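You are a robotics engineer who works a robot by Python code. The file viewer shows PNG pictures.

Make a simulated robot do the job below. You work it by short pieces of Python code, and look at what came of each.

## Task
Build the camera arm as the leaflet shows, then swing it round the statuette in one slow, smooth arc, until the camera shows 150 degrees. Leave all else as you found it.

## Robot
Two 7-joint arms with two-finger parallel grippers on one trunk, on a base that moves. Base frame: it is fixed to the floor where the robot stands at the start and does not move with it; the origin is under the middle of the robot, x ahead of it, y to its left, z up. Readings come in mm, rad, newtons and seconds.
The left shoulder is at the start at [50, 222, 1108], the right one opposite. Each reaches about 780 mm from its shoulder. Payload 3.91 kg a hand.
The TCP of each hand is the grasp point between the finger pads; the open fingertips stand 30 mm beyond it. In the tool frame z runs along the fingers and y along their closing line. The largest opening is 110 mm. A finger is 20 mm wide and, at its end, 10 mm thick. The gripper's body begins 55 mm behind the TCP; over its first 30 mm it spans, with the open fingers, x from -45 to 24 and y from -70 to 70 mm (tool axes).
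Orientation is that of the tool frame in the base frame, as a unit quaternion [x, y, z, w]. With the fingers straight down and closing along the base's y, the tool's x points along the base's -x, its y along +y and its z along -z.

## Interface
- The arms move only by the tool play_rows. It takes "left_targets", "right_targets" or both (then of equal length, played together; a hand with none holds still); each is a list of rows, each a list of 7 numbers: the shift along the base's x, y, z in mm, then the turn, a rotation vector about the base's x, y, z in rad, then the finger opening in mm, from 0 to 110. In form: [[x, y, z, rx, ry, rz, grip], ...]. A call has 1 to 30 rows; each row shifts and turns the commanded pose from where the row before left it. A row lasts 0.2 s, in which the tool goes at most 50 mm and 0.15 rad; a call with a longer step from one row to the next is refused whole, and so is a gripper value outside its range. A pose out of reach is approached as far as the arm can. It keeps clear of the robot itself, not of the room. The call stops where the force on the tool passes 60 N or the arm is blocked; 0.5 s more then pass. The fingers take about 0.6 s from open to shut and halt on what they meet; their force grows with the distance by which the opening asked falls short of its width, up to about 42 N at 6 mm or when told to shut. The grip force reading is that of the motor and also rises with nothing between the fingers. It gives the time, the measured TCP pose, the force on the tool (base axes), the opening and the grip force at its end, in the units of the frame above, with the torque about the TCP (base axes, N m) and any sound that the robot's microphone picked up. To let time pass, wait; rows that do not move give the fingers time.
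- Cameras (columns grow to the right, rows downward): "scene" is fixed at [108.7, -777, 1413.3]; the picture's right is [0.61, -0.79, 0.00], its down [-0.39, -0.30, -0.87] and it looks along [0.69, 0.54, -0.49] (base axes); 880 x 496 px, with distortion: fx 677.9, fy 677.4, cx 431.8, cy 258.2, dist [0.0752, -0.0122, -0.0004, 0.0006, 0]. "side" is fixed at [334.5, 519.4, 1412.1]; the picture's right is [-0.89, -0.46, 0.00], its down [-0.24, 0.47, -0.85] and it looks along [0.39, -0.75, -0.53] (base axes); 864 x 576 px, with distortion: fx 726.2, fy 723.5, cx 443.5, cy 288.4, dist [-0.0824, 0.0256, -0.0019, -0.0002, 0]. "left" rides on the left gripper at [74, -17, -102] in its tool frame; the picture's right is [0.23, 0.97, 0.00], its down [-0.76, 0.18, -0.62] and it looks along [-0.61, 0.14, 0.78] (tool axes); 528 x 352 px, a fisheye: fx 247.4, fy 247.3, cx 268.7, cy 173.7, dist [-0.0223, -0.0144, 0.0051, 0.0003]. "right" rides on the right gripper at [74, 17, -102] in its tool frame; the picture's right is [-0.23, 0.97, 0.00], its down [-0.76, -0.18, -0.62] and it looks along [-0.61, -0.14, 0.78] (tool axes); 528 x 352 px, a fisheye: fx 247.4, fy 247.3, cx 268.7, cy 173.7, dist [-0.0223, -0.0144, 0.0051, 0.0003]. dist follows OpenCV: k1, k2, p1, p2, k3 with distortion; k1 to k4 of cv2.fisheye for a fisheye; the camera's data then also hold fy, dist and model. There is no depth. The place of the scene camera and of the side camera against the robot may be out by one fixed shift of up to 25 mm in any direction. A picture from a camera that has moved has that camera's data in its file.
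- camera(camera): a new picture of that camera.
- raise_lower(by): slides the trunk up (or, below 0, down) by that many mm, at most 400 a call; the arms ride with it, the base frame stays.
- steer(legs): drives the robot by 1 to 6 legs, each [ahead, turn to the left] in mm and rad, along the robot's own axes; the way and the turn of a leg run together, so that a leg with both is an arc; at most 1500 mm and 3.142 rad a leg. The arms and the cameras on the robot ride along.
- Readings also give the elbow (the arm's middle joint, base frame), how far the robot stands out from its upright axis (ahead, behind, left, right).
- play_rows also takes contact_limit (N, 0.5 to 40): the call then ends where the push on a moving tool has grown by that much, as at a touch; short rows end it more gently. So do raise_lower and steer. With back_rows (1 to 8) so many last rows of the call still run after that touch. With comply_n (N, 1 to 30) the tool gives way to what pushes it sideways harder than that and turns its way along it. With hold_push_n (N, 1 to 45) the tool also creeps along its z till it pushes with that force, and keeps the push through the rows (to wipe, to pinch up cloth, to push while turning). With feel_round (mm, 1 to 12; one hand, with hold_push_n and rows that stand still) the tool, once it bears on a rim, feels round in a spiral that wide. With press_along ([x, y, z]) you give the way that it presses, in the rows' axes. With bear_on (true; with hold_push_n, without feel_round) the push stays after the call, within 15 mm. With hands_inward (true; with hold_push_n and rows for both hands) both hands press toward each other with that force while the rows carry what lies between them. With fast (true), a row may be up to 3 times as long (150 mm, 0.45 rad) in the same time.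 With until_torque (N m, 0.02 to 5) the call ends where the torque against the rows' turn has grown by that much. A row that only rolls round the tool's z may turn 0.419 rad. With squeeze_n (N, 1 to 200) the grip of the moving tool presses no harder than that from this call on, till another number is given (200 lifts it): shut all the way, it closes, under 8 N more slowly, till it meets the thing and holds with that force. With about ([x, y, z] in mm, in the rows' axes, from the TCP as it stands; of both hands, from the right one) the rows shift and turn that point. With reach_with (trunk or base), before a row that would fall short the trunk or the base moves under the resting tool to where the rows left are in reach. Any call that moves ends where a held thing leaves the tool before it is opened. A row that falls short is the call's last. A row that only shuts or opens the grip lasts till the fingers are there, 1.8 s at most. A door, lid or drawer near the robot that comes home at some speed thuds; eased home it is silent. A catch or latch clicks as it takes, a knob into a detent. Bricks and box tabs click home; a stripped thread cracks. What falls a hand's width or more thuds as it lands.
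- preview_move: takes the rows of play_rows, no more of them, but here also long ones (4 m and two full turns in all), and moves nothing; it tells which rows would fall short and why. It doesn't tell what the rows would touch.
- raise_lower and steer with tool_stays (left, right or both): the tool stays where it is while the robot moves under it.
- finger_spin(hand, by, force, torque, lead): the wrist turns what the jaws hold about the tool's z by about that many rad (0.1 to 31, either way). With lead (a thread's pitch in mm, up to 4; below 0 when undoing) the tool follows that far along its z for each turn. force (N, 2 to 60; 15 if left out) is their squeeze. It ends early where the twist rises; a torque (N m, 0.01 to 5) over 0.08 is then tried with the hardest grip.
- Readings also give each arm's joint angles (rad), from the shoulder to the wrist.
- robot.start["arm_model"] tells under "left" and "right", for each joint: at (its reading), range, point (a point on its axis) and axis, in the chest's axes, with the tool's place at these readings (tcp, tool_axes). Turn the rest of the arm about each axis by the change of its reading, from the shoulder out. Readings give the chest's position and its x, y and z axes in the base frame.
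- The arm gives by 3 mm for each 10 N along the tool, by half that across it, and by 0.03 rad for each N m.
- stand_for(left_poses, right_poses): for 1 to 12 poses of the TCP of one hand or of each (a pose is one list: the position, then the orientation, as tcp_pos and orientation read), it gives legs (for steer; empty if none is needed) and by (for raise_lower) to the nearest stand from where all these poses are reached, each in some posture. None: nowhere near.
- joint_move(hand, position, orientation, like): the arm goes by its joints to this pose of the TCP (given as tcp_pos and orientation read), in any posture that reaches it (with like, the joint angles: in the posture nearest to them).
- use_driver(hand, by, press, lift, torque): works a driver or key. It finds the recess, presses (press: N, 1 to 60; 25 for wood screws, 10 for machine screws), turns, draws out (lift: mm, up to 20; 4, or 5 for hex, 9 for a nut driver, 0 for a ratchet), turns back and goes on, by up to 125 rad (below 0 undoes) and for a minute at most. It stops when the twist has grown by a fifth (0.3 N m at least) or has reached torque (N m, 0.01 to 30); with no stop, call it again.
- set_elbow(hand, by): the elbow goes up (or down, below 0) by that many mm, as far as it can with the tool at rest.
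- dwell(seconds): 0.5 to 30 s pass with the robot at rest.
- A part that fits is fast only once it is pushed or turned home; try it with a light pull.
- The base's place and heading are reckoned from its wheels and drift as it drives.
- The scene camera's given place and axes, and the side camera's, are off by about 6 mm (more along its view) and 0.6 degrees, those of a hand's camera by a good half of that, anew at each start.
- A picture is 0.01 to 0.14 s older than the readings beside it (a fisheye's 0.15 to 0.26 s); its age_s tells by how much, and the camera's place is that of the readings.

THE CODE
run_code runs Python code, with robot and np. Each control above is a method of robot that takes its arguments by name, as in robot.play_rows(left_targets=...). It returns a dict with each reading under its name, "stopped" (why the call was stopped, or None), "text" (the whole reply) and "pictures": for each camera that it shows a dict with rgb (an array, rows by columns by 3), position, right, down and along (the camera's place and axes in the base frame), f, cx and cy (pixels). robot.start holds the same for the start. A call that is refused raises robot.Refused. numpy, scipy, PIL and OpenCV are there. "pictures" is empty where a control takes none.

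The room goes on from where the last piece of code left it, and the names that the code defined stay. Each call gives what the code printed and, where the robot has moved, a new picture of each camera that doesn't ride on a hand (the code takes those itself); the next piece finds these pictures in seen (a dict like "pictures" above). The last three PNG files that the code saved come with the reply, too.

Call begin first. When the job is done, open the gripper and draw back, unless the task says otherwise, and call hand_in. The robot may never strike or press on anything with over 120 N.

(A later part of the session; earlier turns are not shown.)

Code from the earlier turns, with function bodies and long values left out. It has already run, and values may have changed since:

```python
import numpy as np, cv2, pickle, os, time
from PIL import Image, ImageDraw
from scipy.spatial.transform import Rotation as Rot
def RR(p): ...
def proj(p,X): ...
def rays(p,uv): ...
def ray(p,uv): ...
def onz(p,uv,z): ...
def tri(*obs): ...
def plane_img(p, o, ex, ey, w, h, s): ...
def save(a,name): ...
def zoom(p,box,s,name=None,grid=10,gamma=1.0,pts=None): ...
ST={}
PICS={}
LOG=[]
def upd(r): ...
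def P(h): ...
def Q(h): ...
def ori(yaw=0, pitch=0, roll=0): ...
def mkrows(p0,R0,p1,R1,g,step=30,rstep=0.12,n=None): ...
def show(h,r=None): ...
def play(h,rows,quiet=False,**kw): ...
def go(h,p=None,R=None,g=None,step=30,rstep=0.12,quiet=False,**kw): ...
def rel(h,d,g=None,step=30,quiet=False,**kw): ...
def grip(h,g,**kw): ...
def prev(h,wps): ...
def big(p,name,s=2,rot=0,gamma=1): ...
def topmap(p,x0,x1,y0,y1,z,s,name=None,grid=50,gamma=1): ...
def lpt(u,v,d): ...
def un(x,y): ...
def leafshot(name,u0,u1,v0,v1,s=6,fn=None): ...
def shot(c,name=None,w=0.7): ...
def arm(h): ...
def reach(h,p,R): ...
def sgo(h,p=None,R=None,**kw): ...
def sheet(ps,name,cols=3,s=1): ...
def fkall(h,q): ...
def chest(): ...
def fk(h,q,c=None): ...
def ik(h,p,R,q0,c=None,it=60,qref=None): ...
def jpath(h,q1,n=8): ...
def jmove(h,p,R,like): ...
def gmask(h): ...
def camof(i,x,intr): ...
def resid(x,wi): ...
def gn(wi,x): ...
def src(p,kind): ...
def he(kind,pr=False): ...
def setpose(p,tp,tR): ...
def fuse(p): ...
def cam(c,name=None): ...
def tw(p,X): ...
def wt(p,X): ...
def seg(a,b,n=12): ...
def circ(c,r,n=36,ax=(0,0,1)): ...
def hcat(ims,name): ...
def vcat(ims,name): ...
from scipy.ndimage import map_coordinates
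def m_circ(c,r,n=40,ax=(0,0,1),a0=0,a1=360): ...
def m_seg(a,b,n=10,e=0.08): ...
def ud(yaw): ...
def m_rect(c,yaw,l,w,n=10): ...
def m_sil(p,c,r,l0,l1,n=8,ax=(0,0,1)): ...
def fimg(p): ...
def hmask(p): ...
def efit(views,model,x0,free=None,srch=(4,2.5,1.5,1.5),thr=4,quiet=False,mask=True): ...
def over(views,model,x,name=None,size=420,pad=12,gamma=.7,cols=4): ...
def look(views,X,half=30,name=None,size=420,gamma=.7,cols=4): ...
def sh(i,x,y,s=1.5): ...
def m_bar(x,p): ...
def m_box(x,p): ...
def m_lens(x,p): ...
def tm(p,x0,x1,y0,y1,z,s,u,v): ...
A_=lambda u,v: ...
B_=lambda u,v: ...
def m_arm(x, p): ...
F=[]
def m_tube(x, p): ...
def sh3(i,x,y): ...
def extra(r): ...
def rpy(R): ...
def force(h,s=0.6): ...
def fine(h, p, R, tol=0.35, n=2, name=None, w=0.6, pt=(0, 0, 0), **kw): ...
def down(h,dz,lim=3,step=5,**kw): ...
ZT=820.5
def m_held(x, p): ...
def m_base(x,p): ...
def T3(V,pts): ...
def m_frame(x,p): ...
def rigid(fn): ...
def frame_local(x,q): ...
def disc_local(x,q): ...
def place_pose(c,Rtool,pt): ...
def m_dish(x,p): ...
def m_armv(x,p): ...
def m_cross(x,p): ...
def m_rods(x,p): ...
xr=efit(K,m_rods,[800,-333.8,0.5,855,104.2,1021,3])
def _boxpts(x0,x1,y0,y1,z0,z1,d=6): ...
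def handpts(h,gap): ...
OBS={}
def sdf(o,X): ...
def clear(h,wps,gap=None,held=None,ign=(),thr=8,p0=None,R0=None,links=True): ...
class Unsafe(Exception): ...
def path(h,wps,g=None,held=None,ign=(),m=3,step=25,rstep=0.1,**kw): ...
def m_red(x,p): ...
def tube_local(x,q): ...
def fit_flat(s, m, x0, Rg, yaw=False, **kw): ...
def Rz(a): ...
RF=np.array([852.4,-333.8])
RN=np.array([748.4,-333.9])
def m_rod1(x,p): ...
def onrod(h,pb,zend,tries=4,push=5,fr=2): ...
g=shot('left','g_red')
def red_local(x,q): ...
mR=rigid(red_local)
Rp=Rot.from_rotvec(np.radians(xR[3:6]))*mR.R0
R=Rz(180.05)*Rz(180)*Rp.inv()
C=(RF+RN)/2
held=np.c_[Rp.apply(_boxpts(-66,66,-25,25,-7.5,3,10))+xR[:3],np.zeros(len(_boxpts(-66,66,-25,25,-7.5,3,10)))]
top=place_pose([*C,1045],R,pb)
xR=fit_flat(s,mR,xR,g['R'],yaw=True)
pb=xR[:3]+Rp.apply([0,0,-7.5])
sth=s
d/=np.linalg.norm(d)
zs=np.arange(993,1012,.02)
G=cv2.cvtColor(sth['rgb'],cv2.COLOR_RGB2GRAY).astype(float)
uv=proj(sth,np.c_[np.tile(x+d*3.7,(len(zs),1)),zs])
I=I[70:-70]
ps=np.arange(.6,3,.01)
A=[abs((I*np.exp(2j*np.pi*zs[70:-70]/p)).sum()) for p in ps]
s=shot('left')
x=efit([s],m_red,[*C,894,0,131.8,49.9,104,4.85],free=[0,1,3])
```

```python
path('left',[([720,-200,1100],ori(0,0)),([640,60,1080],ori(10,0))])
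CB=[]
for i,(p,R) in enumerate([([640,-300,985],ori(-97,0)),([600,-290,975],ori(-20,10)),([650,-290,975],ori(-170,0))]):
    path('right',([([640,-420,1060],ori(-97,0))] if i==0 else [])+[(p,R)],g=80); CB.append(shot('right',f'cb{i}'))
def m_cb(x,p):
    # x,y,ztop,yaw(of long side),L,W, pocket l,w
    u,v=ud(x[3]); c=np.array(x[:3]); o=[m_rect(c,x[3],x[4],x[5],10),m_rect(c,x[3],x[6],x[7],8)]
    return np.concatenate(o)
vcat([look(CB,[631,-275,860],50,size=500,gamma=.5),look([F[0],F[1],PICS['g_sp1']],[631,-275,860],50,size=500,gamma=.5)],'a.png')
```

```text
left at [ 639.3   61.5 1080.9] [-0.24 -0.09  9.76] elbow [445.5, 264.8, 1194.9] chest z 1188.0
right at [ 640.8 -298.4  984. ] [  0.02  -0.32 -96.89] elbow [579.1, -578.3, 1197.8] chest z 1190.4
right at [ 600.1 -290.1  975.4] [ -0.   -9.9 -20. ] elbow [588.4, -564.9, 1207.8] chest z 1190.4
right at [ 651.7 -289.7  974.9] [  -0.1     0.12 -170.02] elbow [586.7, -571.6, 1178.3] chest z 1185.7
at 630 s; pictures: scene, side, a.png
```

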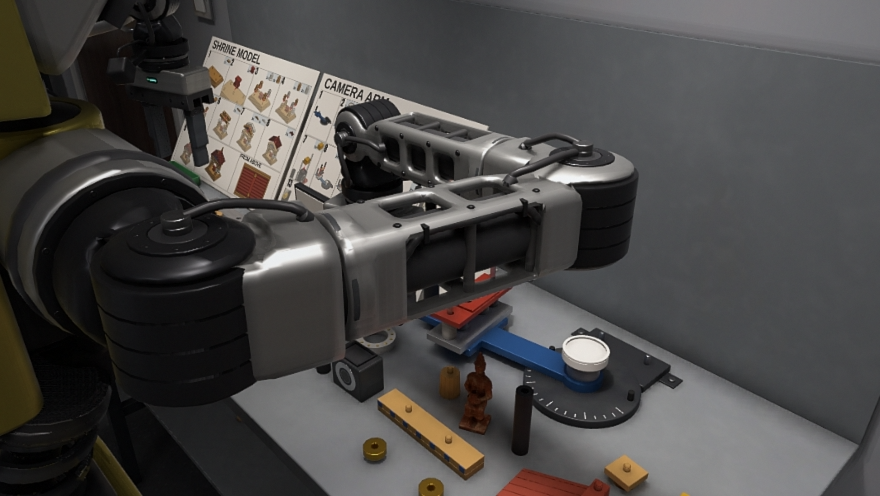

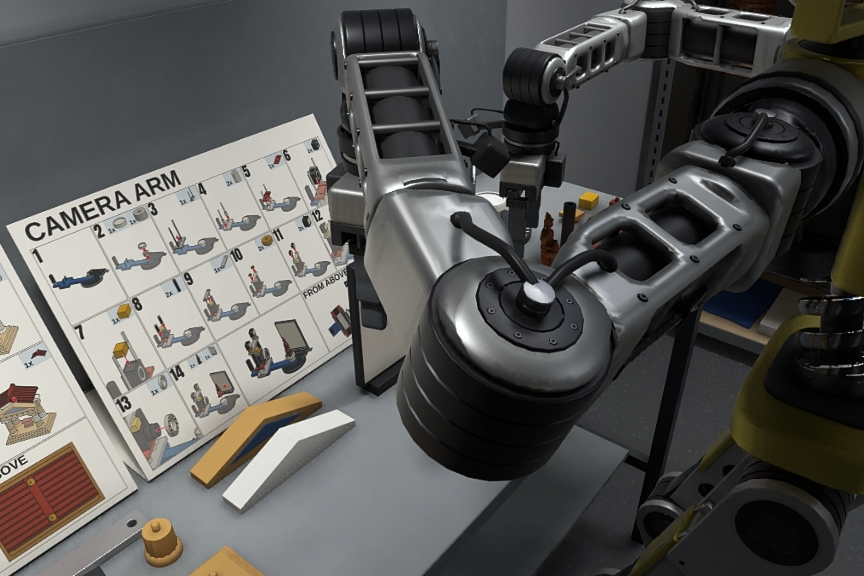

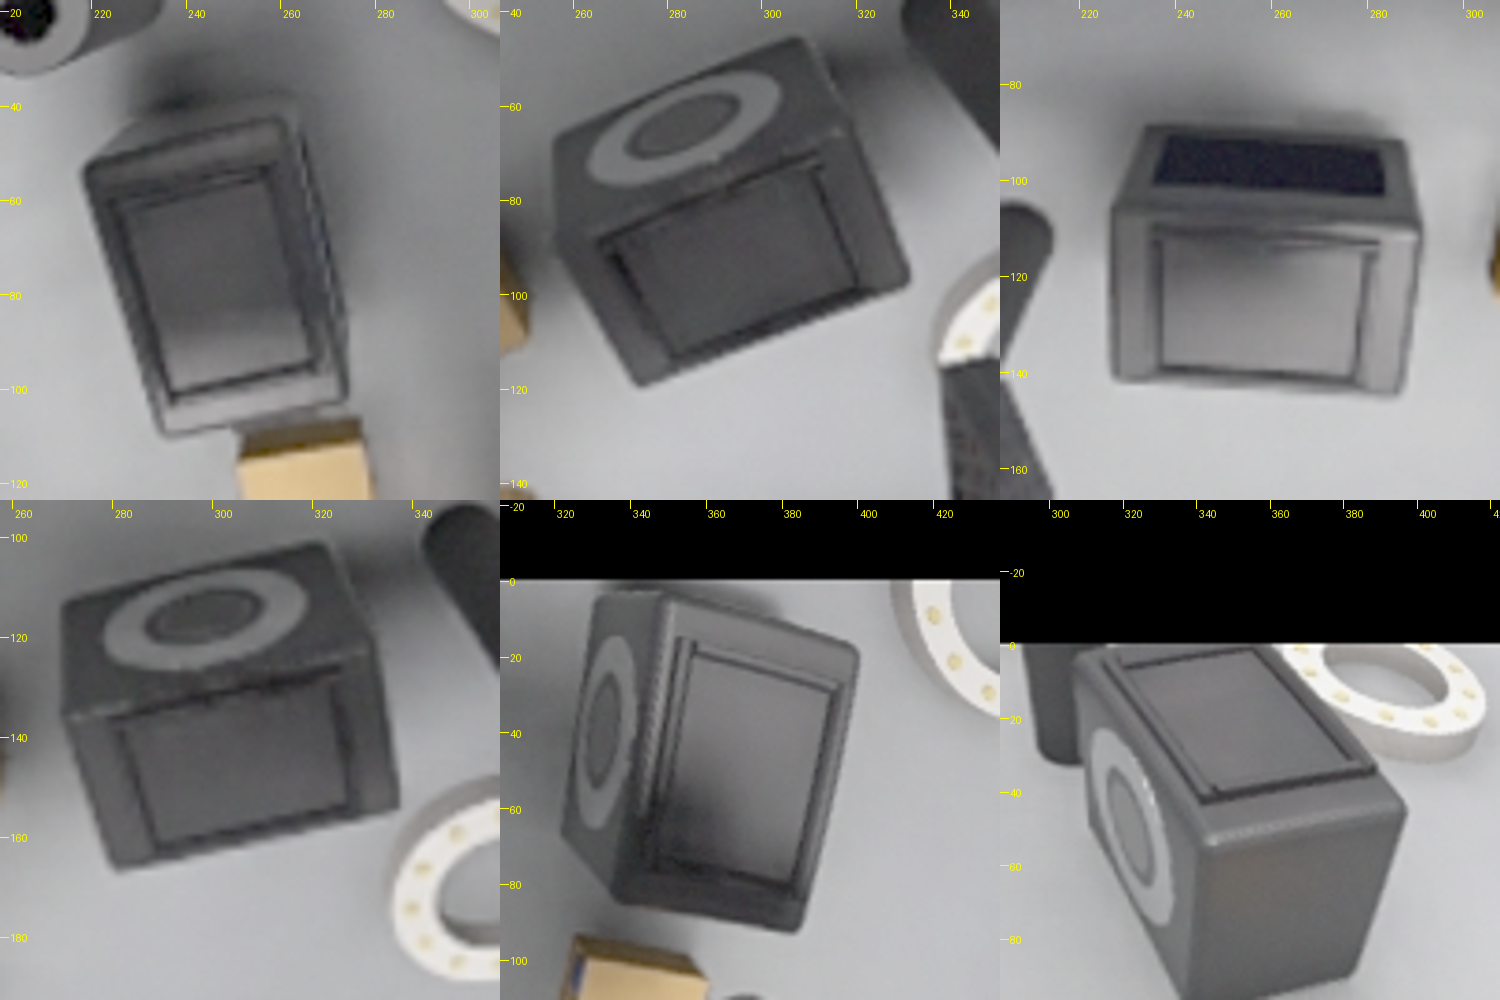

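```python
def box_edges(q,l,w,h,n=8,sil=True,e=0.12):
    # box in its own frame: x +-l/2, y +-w/2, z 0..h ; silhouette edges as seen from q
    c=q['position']; hs=np.array([l/2,w/2,h/2]); ce=np.array([0,0,h/2]); o=[]
    for a in range(3):
        b1,b2=[k for k in range(3) if k!=a]
        for s1 in(1,-1):
            for s2 in(1,-1):
                v1=s1*(c[b1]-ce[b1])>hs[b1]; v2=s2*(c[b2]-ce[b2])>hs[b2]
                k=np.zeros(3); k[b1]=s1*hs[b1]; k[b2]=s2*hs[b2]; d=np.zeros(3); d[a]=hs[a]
                M=m_seg(ce+k-d,ce+k+d,n,e)
                if (v1!=v2) or (not sil and v1 and v2): o.append(M)
    return o
def world(fn):
    cache={}
    def m(x,p):
        Rw=Rz(x[3]); o=np.array(x[:3],float); key=id(p)
        if key not in cache: cache[key]=Rw.inv().apply(p['position']-o)
        M=fn(x[4:],{'position':cache[key]}); return np.c_[Rw.apply(M[:,:3])+o,Rw.apply(M[:,3:])]
    return m
for a,b in [((227,105),(331,98)),((291,111),(274,119)),((287,144),(256,88)),((227,141.5),(317,64))]: print(tri((CB[2],a),(CB[1],b)))
def _be(q,l,w,h,ref,n=8):
    # edges chosen with a reference size so that their number stays fixed
    E=box_edges(q,*ref,n=n); M=np.concatenate(E); M[:,:3]*=np.array([l,w,h])/np.array(ref); return M
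def cb_local(x,q): return _be(q,x[0],x[1],x[2],(60,42,56))
VV=CB+[F[0],F[1],PICS['g_sp1']]
m_cbw=world(cb_local)
xcb=efit(VV,m_cbw,[627,-272,ZT,84,60,42,56],free=[0,1,3,4,5,6],srch=(6,4,2.5,1.5))
m_cbw=world(cb_local); xcb=efit(VV,m_cbw,xcb,free=[0,1,3,4,5,6],srch=(2,1.5))
u,v=ud(xcb[3]); 
def m_mount(x,p):
    c=np.array([xcb[0],xcb[1],0])+v*xcb[5]/2+u*x[0]+[0,0,x[1]]; return np.concatenate([m_circ(c,x[2],30,v),m_circ(c,x[3],20,v)])
xm=efit([CB[1],F[0],F[1]],m_mount,[0,850,20,11])
vcat([over(VV,m_cbw,xcb,size=260,cols=6,gamma=.5),over([CB[1],F[0],F[1]],m_mount,xm,size=300,gamma=.5)],'a.png')
```

```text
(array([ 647.23, -250.8 ,  870.83]), [0.2, 0.2])
(array([ 638.52, -307.21,  871.61]), [0.2, 0.2])
(array([ 602.62, -303.09,  869.61]), [0.4, 0.4])
(array([ 609.74, -246.35,  872.04]), [0.6, 0.6])
fit [ 624.54 -276.76  820.5    83.19   58.55   37.78   51.53] n 274 / 288 mad 0.42
fit [ 624.54 -276.76  820.5    83.19   58.55   37.78   51.53] n 274 / 288 mad 0.42
fit [ -0.13 845.3   20.52  12.44] n 150 / 150 mad 0.34
at 630 s; pictures: a.png
```

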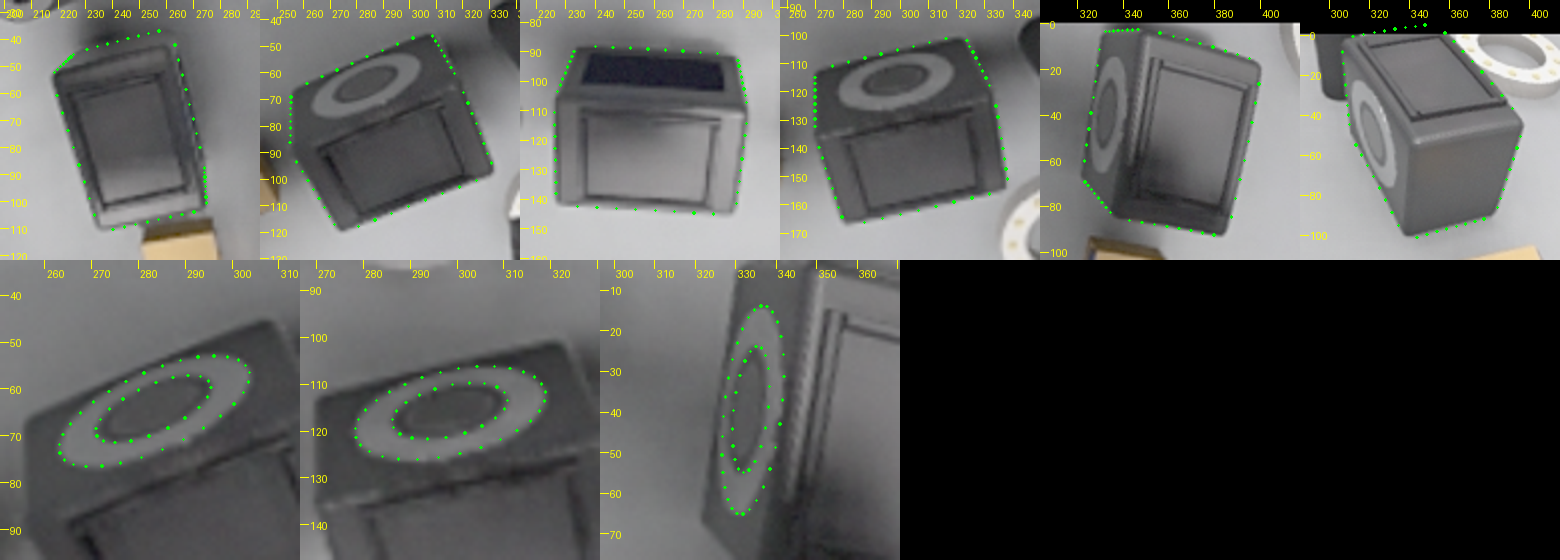

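```python
OBS['cambody']=('box',xcb[0],xcb[1],xcb[3],60,40,875)
R=ori(xcb[3]-180,0); pt=np.array([-2.5,0,0]); tcp=place_pose([xcb[0],xcb[1],882],R,pt)
path('right',[(tcp+[0,0,90],R),(tcp+[0,0,40],R)],g=56)
s=fine('right',tcp+[0,0,36],R,n=1)
print(clear('right',[(tcp,R)],thr=12))
down('right',s['T'][2]-tcp[2],lim=4,step=3)
grip('right',0,squeeze_n=35)
g=shot('right','g_cb'); print(g['T'],tcp,force('right'))
rel('right',[0,0,40],step=10,quiet=True); print(force('right'))
del OBS['cambody']
RB=g['R'].inv()*Rz(xcb[3]); pb=wt(g,[xcb[0],xcb[1],ZT]); print(pb); pb[1]=0
R=Rz(180)*RB.inv(); print(rpy(R), 'mount faces',(R*RB).apply([0,1,0]))
bp=_boxpts(-30,30,-20,20,0,54,10); held=np.c_[RB.apply(bp)+pb,np.zeros(len(bp))]
C=np.array([800.5,-334.6])
path('right',[([630,-290,1040],g['R']),([640,-340,1110],ori(-50,0)),(place_pose([*C,1045],R,pb),R),(place_pose([*C,930],R,pb),R)],held=held)
s=shot('right','cb_over')
def m_pocket(x,p): return np.concatenate([m_rect([x[0],x[1],897],x[2],x[3],x[4],10),m_rect([x[0],x[1],894],x[2],131.8,49.9,12)])
zoom(s,(190,0,370,230),4,'a.png',pts=np.r_[proj(s,m_pocket([*C,0,61,41],s)[:,:3]),proj(s,tw(s,RB.apply(m_rect([0,0,52],0,58,38)[:,:3])+pb))],gamma=.6)
```

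```text
right at [ 625.8 -275.6  922. ] [ -0.08  -0.09 -96.81] elbow [586.9, -559.1, 1148.6] chest z 1185.8
fine err [ 0.26 -0.26 -0.01] [0.06 0.04 0.13]
  close: {('finger', 'cambody'): (8.2, [625.0, -275.0, 900.0])}
8.2
right p [ 622.1 -274.1  880.8] rpy [ -0.08  -0.09 -96.89] F [0.4, -0.2, 0.5] T [0.01, -0.04, 0.01] gap 56.7 gf 0.1 t 638.4 
right p [ 622.2 -274.2  880.5] rpy [  0.     0.   -96.49] F [0.1, 1.1, 0.0] T [-0.01, 0.01, -0.02] gap 0.0 gf 32.5 t 640.2 
[ 622.94 -274.75  881.17] [ 624.84 -274.28  882.  ] (array([ 0.3,  0.3, -0.1]), array([0.01, 0.  , 0.01]))
(array([ 0.6,  1.2, -0.4]), array([0.03, 0.01, 0.02]))
[-1.81  1.76 60.67]
[ 0.05 -0.01  0.3 ] mount faces [-0. -1. -0.]
right at [ 800.4 -336.   991.2] [-0.11  0.34  0.11] elbow [594.8, -539.9, 1180.6] chest z 1188.3
at 650 s; pictures: scene, side, a.png
```

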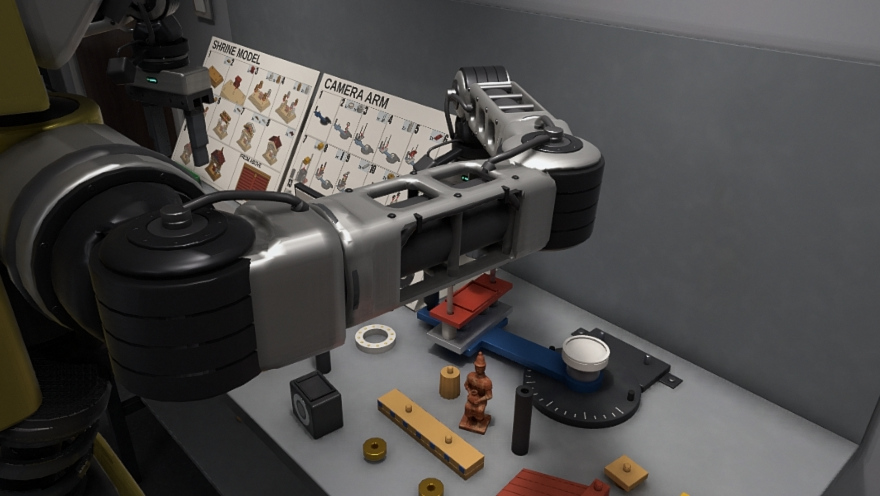

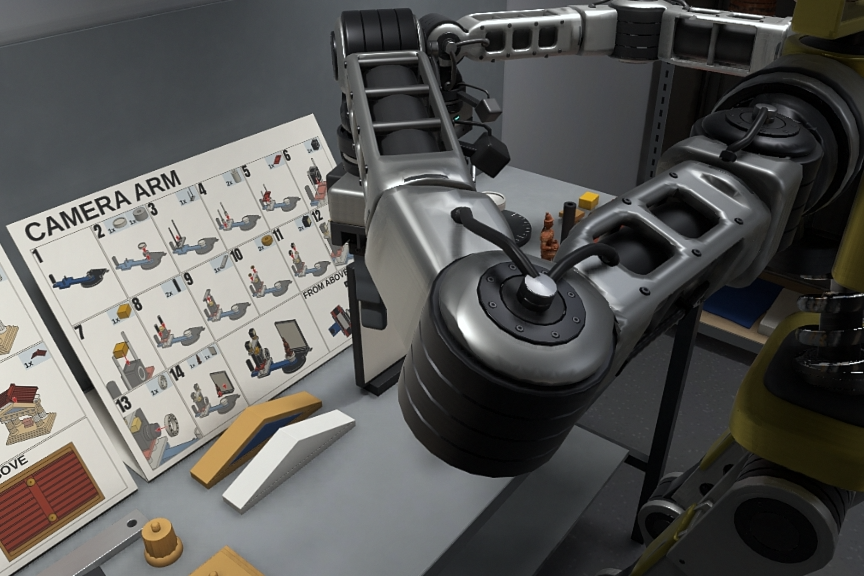

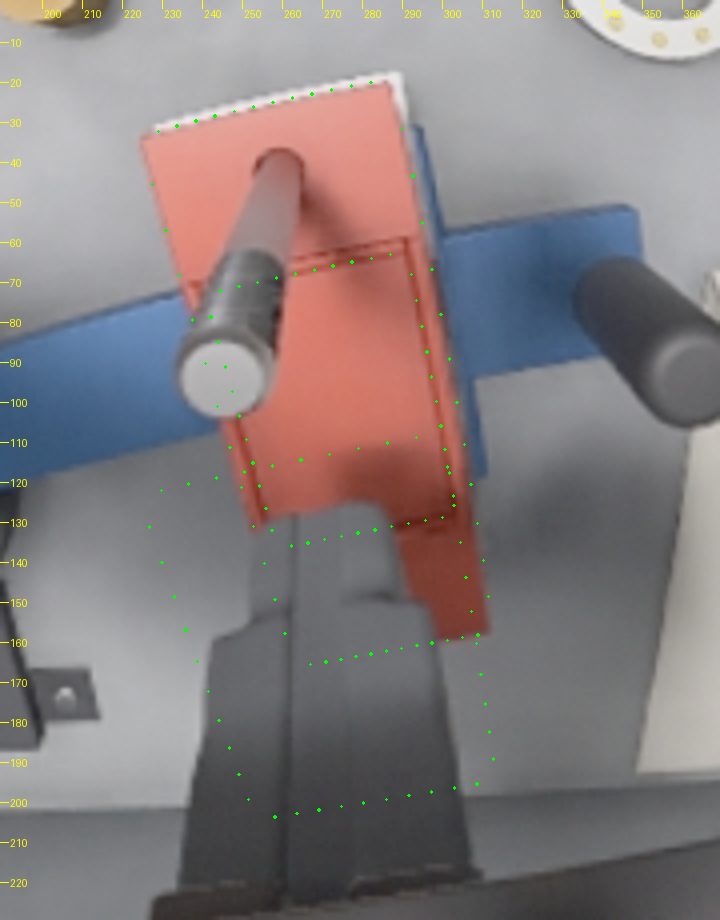

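```python
for t in LOG[-16:]:
    print([l for l in t.split('\n') if l.startswith(('clock','right_tcp','right_finger','right_wrist','right_grip')) or not l.startswith(('left','right','trunk','robot','stands','chest','at ','stops'))])
big(PICS['g_cb'],'a.png',2,gamma=.6)
```

```text
['clock: 633.8', 'right_tcp_pos: [625.8, -275.6, 922.0]', 'right_wrist_force: [0.7, 0.2, 0.6]', 'right_finger_gap: 56.7', 'right_grip_force: 0.0']
['clock: 634.5', 'right_tcp_pos: [625.7, -275.9, 922.1]', 'right_wrist_force: [0.0, -0.3, 0.3]', 'right_finger_gap: 56.7', 'right_grip_force: 0.0']
['taken']
['clock: 634.9', 'right_tcp_pos: [624.6, -274.9, 918.4]', 'right_wrist_force: [-0.2, -0.7, 0.1]', 'right_finger_gap: 56.7', 'right_grip_force: 0.0']
['clock: 635.5', 'right_tcp_pos: [624.5, -274.9, 918.5]', 'right_wrist_force: [0.8, -0.2, -0.1]', 'right_finger_gap: 56.7', 'right_grip_force: 0.1']
['taken']
['clock: 638.4', 'right_tcp_pos: [622.1, -274.1, 880.8]', 'right_wrist_force: [0.4, -0.2, 0.5]', 'right_finger_gap: 56.7', 'right_grip_force: 0.1']
['clock: 640.2', 'right_tcp_pos: [622.2, -274.2, 880.5]', 'right_wrist_force: [0.1, 1.1, 0.0]', 'right_finger_gap: 0.0', 'right_grip_force: 32.5']
['clock: 640.9', 'right_tcp_pos: [622.2, -274.2, 880.5]', 'right_wrist_force: [0.1, 0.1, 0.3]', 'right_finger_gap: 0.0', 'right_grip_force: 31.9']
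['taken']
['clock: 641.5', 'right_tcp_pos: [622.2, -274.2, 880.5]', 'right_wrist_force: [0.3, 0.3, -0.1]', 'right_finger_gap: 0.0', 'right_grip_force: 32.2']
['clock: 642.7', 'right_tcp_pos: [622.2, -273.9, 920.7]', 'right_wrist_force: [-0.3, -0.1, -0.3]', 'right_finger_gap: 0.0', 'right_grip_force: 32.1']
['clock: 643.3', 'right_tcp_pos: [622.4, -274.0, 920.6]', 'right_wrist_force: [0.6, 1.2, -0.4]', 'right_finger_gap: 0.0', 'right_grip_force: 32.9']
['clock: 649.3', 'right_tcp_pos: [800.4, -336.0, 991.2]', 'right_wrist_force: [0.0, -0.6, -0.5]', 'right_finger_gap: 0.0', 'right_grip_force: 32.5']
['clock: 650.0', 'right_tcp_pos: [800.8, -336.4, 991.2]', 'right_wrist_force: [-0.5, -1.1, 0.1]', 'right_finger_gap: 0.0', 'right_grip_force: 32.6']
['taken']
at 650 s; pictures: a.png
```

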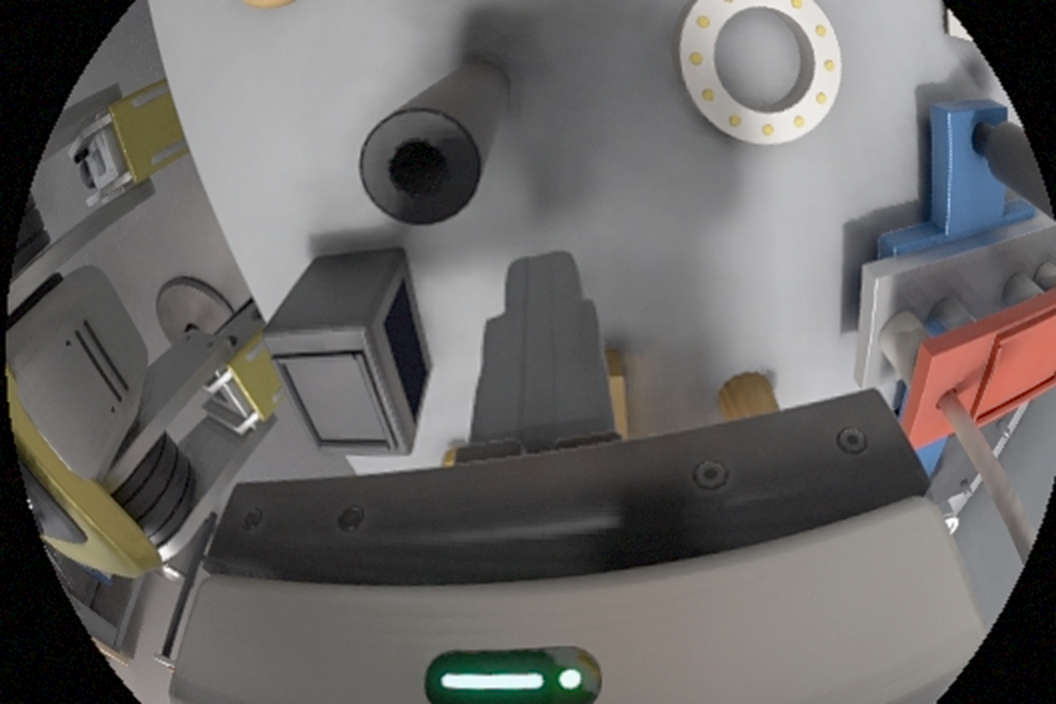

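```python
OBS['cambody']=('cyl',545,-275,55,875)
path('right',[([800,-336,1075],Q('right')),([680,-330,1075],ori(-40,0)),([570,-300,985],ori(-97,0))],g=80,m=2)
CB2=[shot('right','cb3')]
path('right',[([580,-290,975],ori(-170,0))]); CB2.append(shot('right','cb4'))
path('right',[([560,-300,975],ori(-30,0))]); CB2.append(shot('right','cb5'))
print(onz(PICS['g_cb'],[(134,168),(182,164),(203,226),(155,225)],872))
c0=onz(PICS['g_cb'],[(134,168),(182,164),(203,226),(155,225)],872).mean(0)
xcb2=xcb.copy(); xcb2[:2]=c0[:2]
for k in range(2):
    m_cbw=world(cb_local); xcb2=efit(CB2+[PICS['g_cb']],m_cbw,xcb2,free=[0,1,3],srch=(6,4,2.5,1.5))
over(CB2+[PICS['g_cb']],m_cbw,xcb2,'a.png',size=350,gamma=.5)
```

```text
right at [ 568.7 -297.4  984.4] [ -0.08  -0.09 -96.89] elbow [580.5, -585.6, 1186.0] chest z 1184.2
right at [ 579.7 -290.   975.9] [  -0.02   -0.23 -170.02] elbow [584.6, -576.9, 1178.4] chest z 1181.6
right at [ 559.5 -300.5  976.5] [  0.25  -0.05 -29.66] elbow [576.6, -589.5, 1187.6] chest z 1185.0
[[ 539.84 -251.13  872.  ]
 [ 572.93 -260.07  872.  ]
 [ 557.37 -312.67  872.  ]
 [ 519.25 -301.5   872.  ]]
fit [ 547.4  -281.94  820.5    74.36   58.55   37.78   51.53] n 189 / 192 mad 0.55
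fit [ 547.4  -281.94  820.5    74.36   58.55   37.78   51.53] n 189 / 192 mad 0.55
at 665 s; pictures: scene, side, a.png
```

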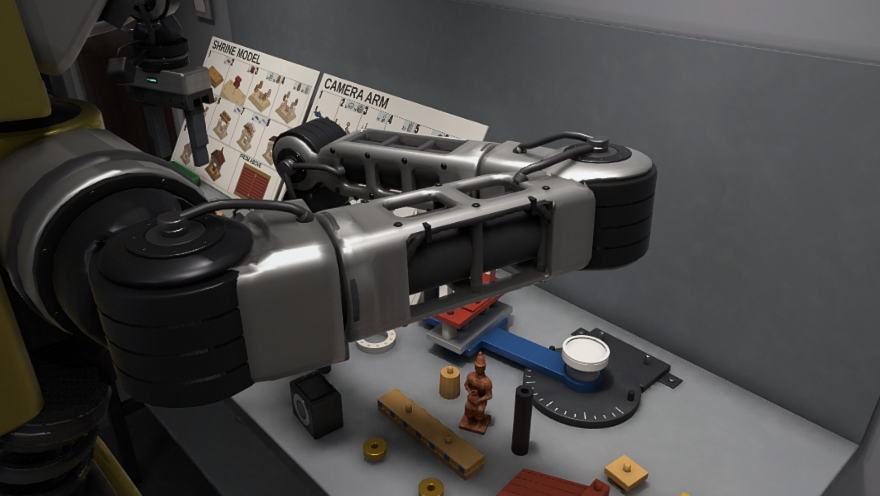

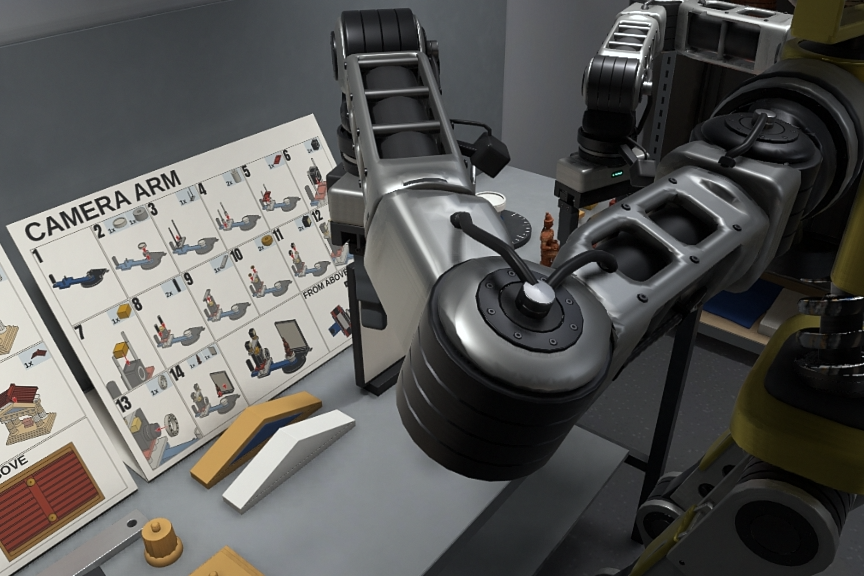

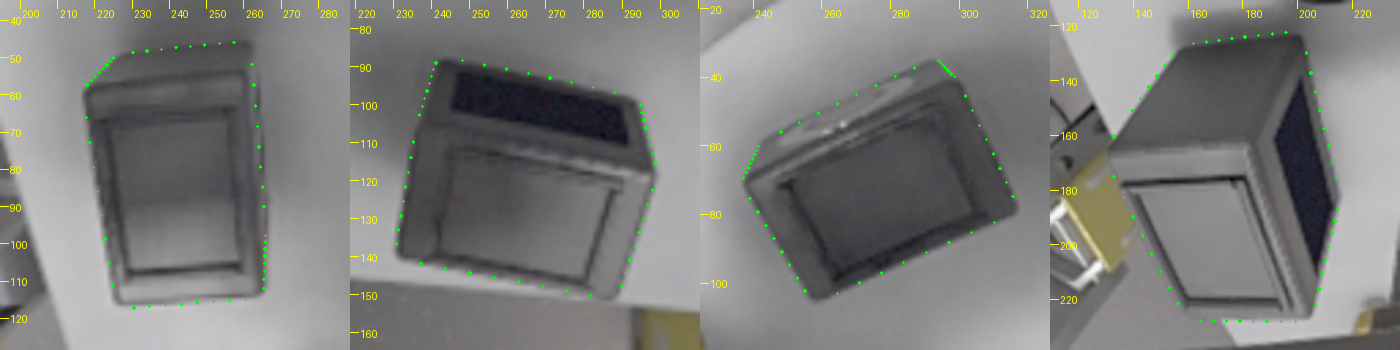

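```python
def held_ok(h,w,tol=4):
    gap=ST[h+'_finger_gap']
    if not (w-tol<gap<w+2): raise Unsafe(f'gap {gap}, expected about {w}')
xcb=xcb2; OBS['cambody']=('box',xcb[0],xcb[1],xcb[3],60,40,875)
R=ori(xcb[3]-180,0); tcp=place_pose([xcb[0],xcb[1],882],R,pt)
path('right',[(tcp+[0,0,80],R),(tcp+[0,0,40],R)],g=58)
s=fine('right',tcp+[0,0,36],R,n=1); PICS['pre1']=s
down('right',s['T'][2]-tcp[2],lim=4,step=3)
s=shot('right','pre2'); m_cbw=world(cb_local); x=efit([s],m_cbw,xcb,free=[0,1,3]); i1=over([s],m_cbw,xcb,size=400,gamma=.5)
if np.abs(x-xcb).max()<3:
    grip('right',0,squeeze_n=35)
    g=shot('right','g_cb'); print(g['T'],tcp,force('right')); held_ok('right',40)
    rel('right',[0,0,40],step=10,quiet=True); print(force('right')); s=shot('right'); show('right')
hcat([i1,Image.fromarray(s['rgb'])],'a.png')
```

```text
right at [ 546.6 -279.1  922.9] [  -0.23   -0.11 -105.44] elbow [586.7, -564.0, 1148.4] chest z 1184.9
fine err [-0.4  -0.68  0.52] [-0.31  0.05  0.33]
right p [ 549.4 -279.1  880.3] rpy [  -0.05    0.32 -106.01] F [-0.6, 0.1, 0.3] T [0.01, -0.03, -0.03] gap 57.8 gf 0.1 t 673.3 
fit [ 548.48 -281.36  820.5    74.26   58.55   37.78   51.53] n 45 / 48 mad 0.29
right p [ 549.3 -279.   880.5] rpy [   0.02    0.41 -105.94] F [0.1, 0.4, 0.8] T [0.01, -0.01, 0.02] gap 39.8 gf 33.7 t 675.1 
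[ 549.18 -279.38  881.4 ] [ 548.07 -279.54  882.  ] (array([ 0.4, -0.3,  0.4]), array([-0.02,  0.02,  0.  ]))
(array([ 0.9, -0.8, -1.1]), array([ 0.02, -0.01,  0.01]))
right p [ 549.5 -279.1  920.1] rpy [   0.05    0.25 -106.01] F [0.2, -0.6, -2.0] T [0.0, 0.03, 0.03] gap 39.8 gf 33.6 t 678.9
at 679 s; pictures: scene, side, a.png
```

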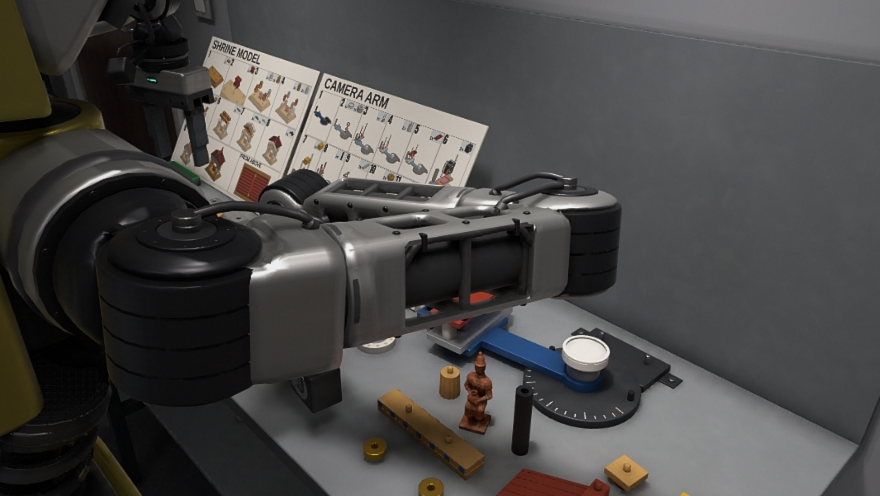

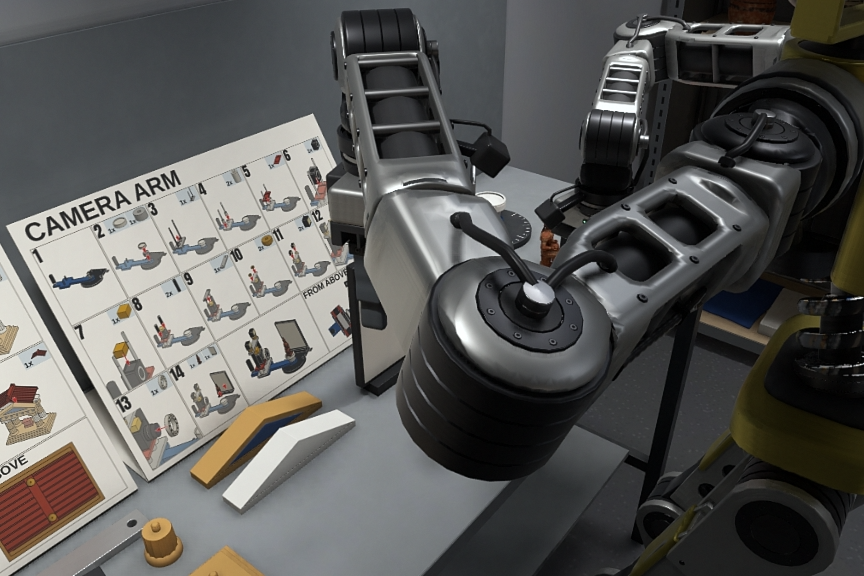

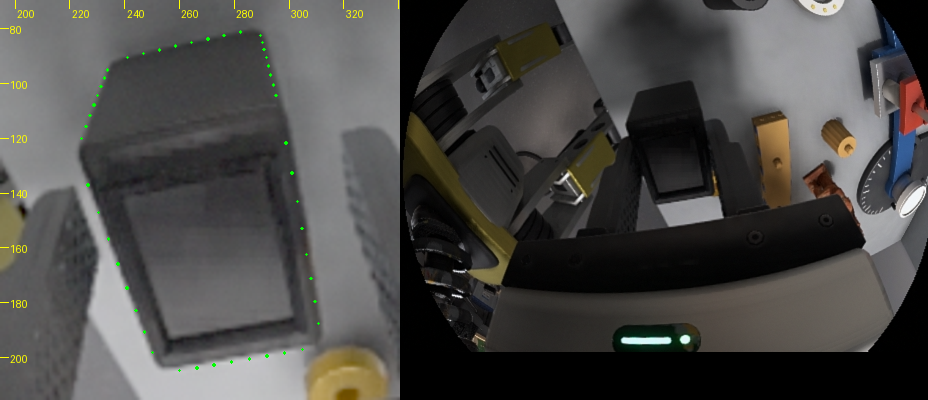

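```python
del OBS['cambody']
p2=PICS['pre2']; pb=wt(p2,[x[0],x[1],ZT]); pb[2]=g['T'][2]-ZT; print(pb); pb[1]=0
RB=g['R'].inv()*Rz(xcb[3]); R=Rz(179.8)*RB.inv(); print(rpy(R), 'mount faces',(R*RB).apply([0,1,0]))
held=np.c_[RB.apply(bp)+pb,np.zeros(len(bp))]
xp=efit([PICS['cb_over']],m_red,[*C,894,0,131.8,49.9,104,4.85],free=[0,1,3])
path('right',[([590,-300,1040],g['R']),([660,-340,1110],ori(-50,0)),(place_pose([*C,1045],R,pb),R),(place_pose([*C,915],R,pb),R)],held=held)
held_ok('right',40)
s=fine('right',[*C,903],R,pt=pb,n=1)
def m_redend(x,p):
    u,v=ud(x[2]); c=np.array([x[0],x[1],894]); return np.concatenate([m_seg(c-u*65.9+v*25,c-u*65.9-v*25,14),m_seg(c-u*65.9+v*24.95,c-u*36+v*24.95,10),m_seg(c-u*65.9-v*24.95,c-u*36-v*24.95,10),m_circ(c-u*52,4.85,10,a0=110,a1=250)])
xe=efit([s],m_redend,[*C,-0.2],free=[0,1]); print(tw(s,pb))
mB=rigid(lambda x,q:_be(q,58.55,37.8,51.5,(60,42,56))); mB.R0=RB
zoom(s,(190,0,370,230),4,'a.png',pts=np.r_[proj(s,m_redend(xe,s)[:,:3]),proj(s,mB(np.r_[pb,0,0,0],s)[:,:3])],gamma=.6)
```

```text
[-2.52 -0.32 60.9 ]
[ 0.06  0.37 -0.57] mount faces [-0. -1.  0.]
fit [ 800.75 -335.1   894.     -0.32  131.8    49.9   104.      4.85] n 48 / 88 mad 0.23
right at [ 798.2 -334.2  976.3] [ 0.11  0.12 -0.46] elbow [593.8, -537.6, 1166.1] chest z 1185.2
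fine err [ 0.54  0.37 -0.09] [ 0.15 -0.12 -0.02]
fit [ 800.53 -333.93   -0.2 ] n 44 / 44 mad 0.16
[ 799.83 -335.13  903.09]
at 688 s; pictures: scene, side, a.png
```

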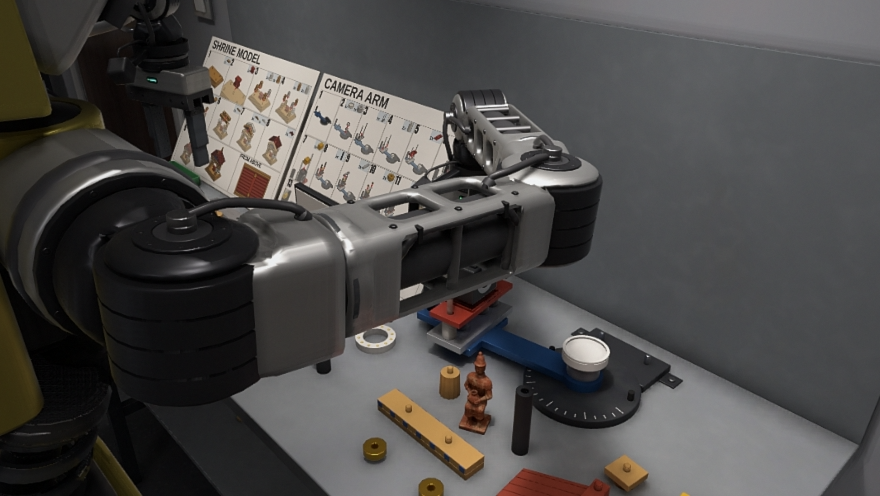

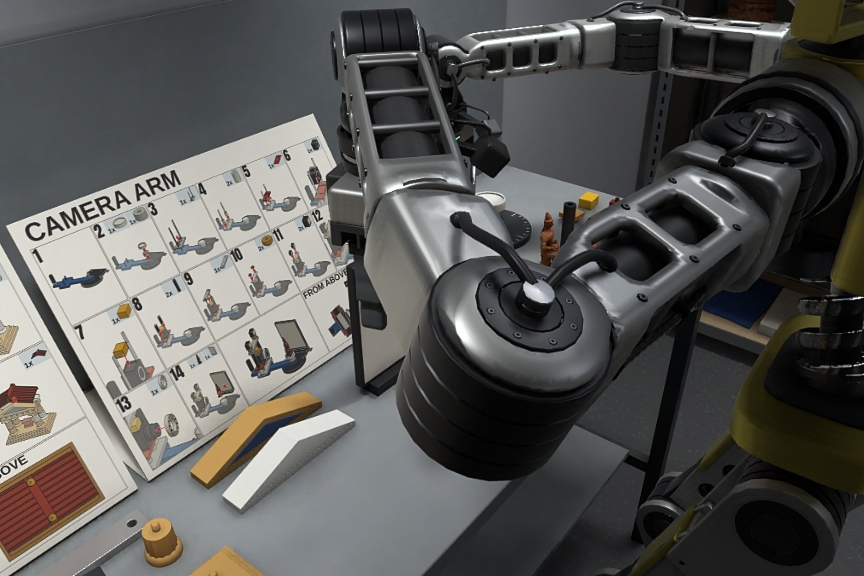

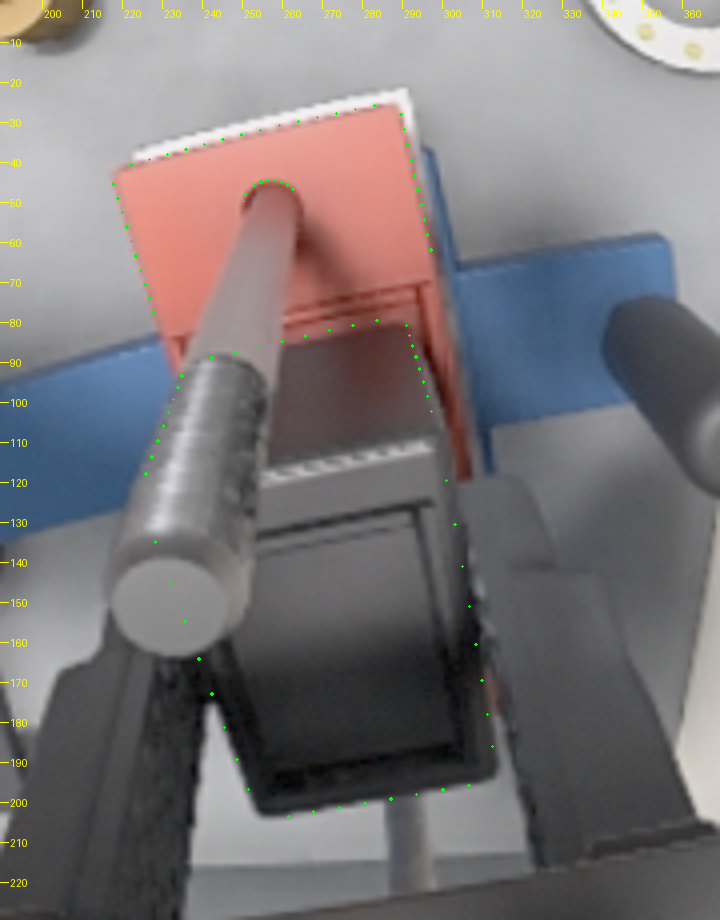

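```python
rel('right',[0.5,0.8,-2],step=1,quiet=True)
down('right',11,lim=5,step=1); s=shot('right'); print(tw(s,pb),force('right'))
zoom(s,(190,0,370,230),3,'a.png',gamma=.6)
```

```text
>> stopped in row 8 (right hand): the force on the tool changed by as much as was asked; the commanded pose now lies on the row's line, as far along as the tool got
right p [ 798.3 -333.1  956.9] rpy [-0.12  0.46 -0.57] F [0.3, -0.5, -1.7] T [-0.02, 0.0, 0.02] gap 39.8 gf 33.9 t 691.0 STOP stopped in row 8 (right hand): the force on the tool changed by as much as was asked; the commanded pose now lies on the row's line, as far along as the tool got
[ 800.29 -332.8   896.05] (array([-0.6,  0.5, -2.1]), array([ 0.  ,  0.  , -0.03]))
at 692 s; pictures: scene, side, a.png
```

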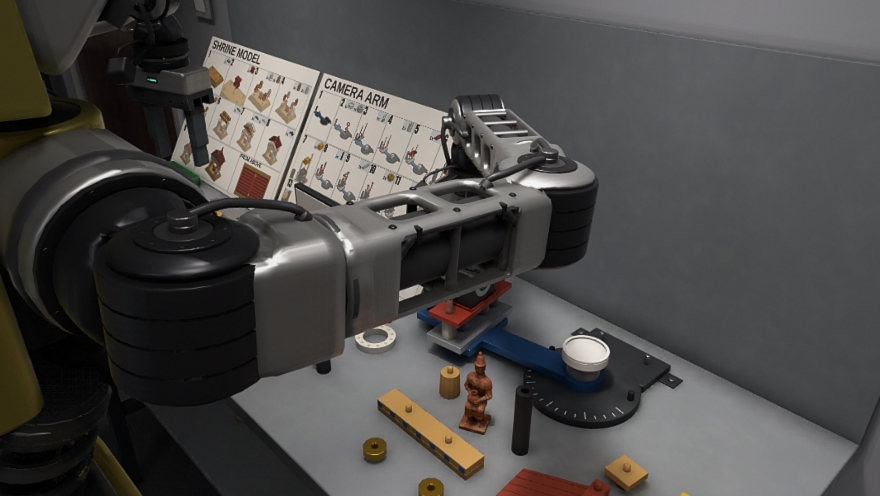

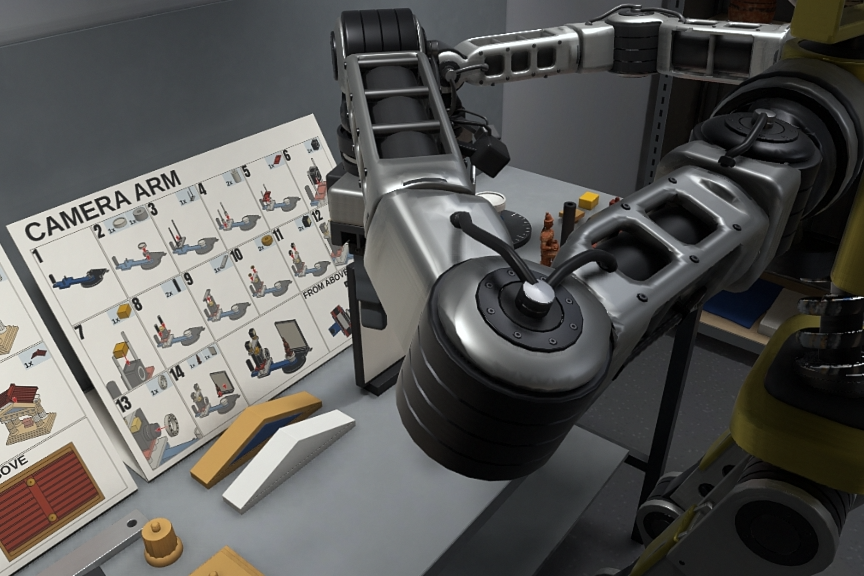

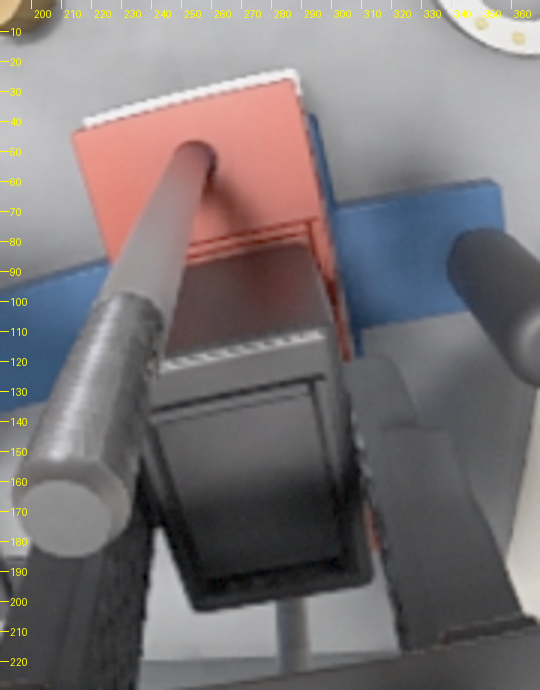

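```python
xe=efit([s],m_redend,[*C,-0.2],free=[0,1])
r=play('right',[[0,0,0,0,0,0,0]]*5,hold_push_n=8,feel_round=2.5,press_along=[0,0,-1])
s=shot('right'); print(tw(s,pb),force('right')); xe=efit([s],m_redend,[*C,-0.2],free=[0,1])
zoom(s,(190,0,370,230),3,'a.png',gamma=.6)
```

```text
fit [ 800.54 -333.23   -0.2 ] n 43 / 44 mad 0.17
   >> the right tool went since the first touch: [0.0, -0.3, -0.6]
   >> heard: snap
   >> stopped in row 5 (right hand): it sank and bears again, or is held from two sides; the commanded pose is now the measured one
right p [ 799.4 -331.9  956.1] rpy [-0.    0.34 -0.57] F [-0.2, -0.7, 0.1] T [-0.01, -0.08, -0.01] gap 39.8 gf 33.9 t 693.9 STOP stopped in row 5 (right hand): it sank and bears again, or is held from two sides; the commanded pose is now the measured one
[ 801.3  -332.78  894.89] (array([ 0.7,  0.1, -0.5]), array([-0.02, -0.02,  0.  ]))
fit [ 801.46 -332.9    -0.2 ] n 44 / 44 mad 0.19
at 695 s; pictures: scene, side, a.png
```

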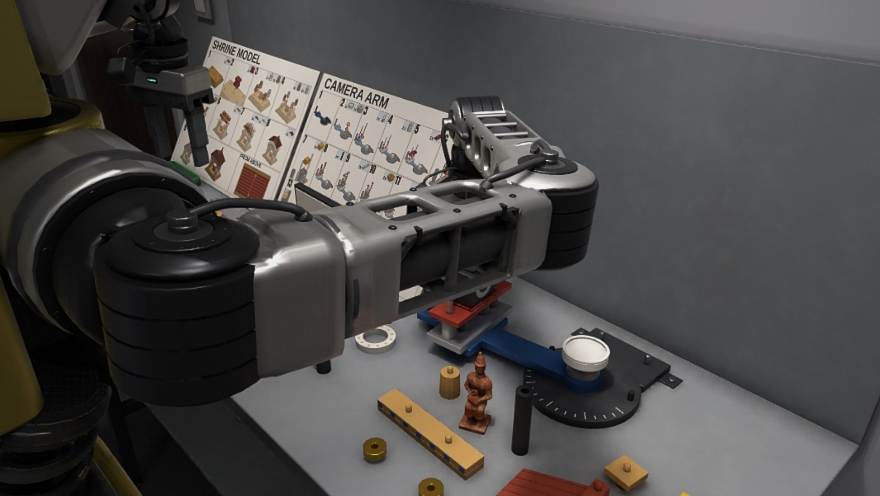

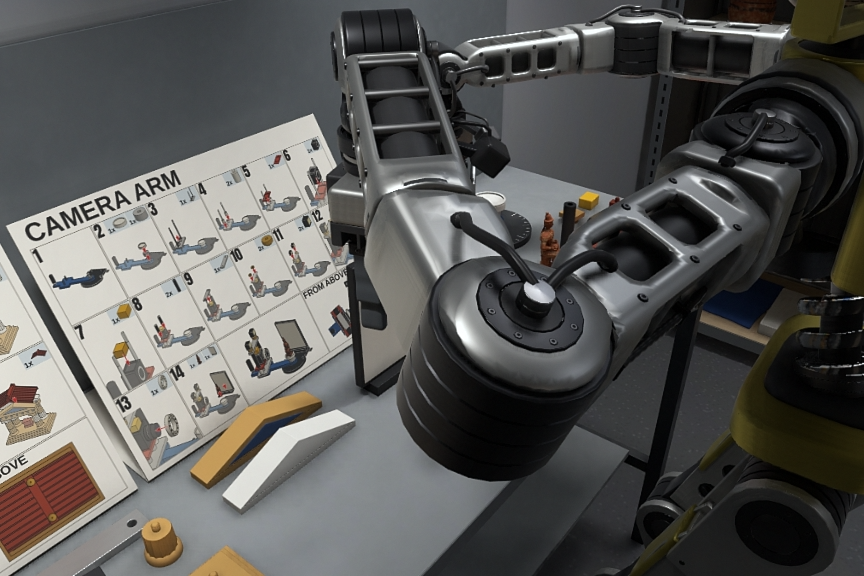

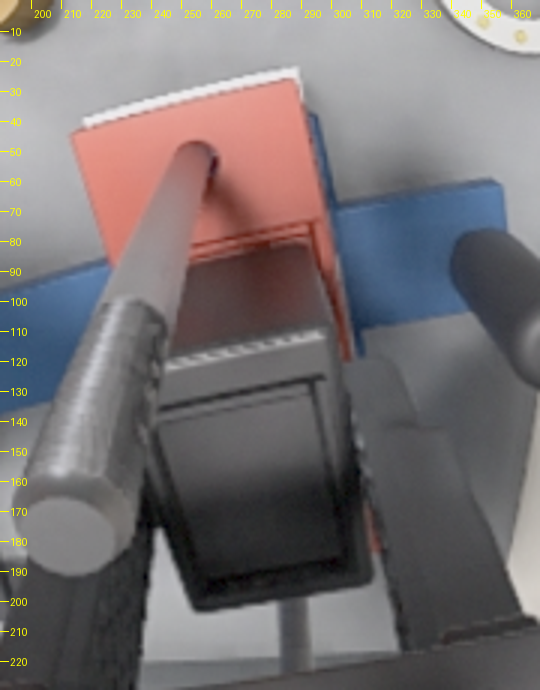

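```python
r=play('right',[[0,0,0,0,0,0,0]]*10,hold_push_n=22,press_along=[0,0,-1])
s=shot('right'); print(tw(s,pb),force('right'))
r=rel('right',[0,0,9],step=1,contact_limit=30)
s1=shot('right'); print(tw(s1,pb),force('right'))
hcat([zoom(s,(190,0,370,230),3,gamma=.6),zoom(s1,(190,0,370,230),3,gamma=.6)],'a.png')
```

```text
right p [ 799.4 -331.8  956. ] rpy [-0.23  0.23 -0.69] F [-3.3, -1.9, 19.9] T [-0.11, 0.18, 0.01] gap 39.8 gf 33.9 t 697.4 
[ 801.86 -332.55  894.08] (array([-1.4, -2.1, 19.8]), array([-0.07,  0.16,  0.02]))
right p [ 799.4 -331.9  956.1] rpy [-0.    0.46 -0.57] F [0.3, -0.9, 1.2] T [-0.01, -0.06, 0.03] gap 39.8 gf 33.1 t 700.9 
[ 801.45 -332.98  894.44] (array([ 0.2, -0.8,  2.4]), array([-0.01, -0.04, -0.04]))
at 702 s; pictures: scene, side, a.png
```

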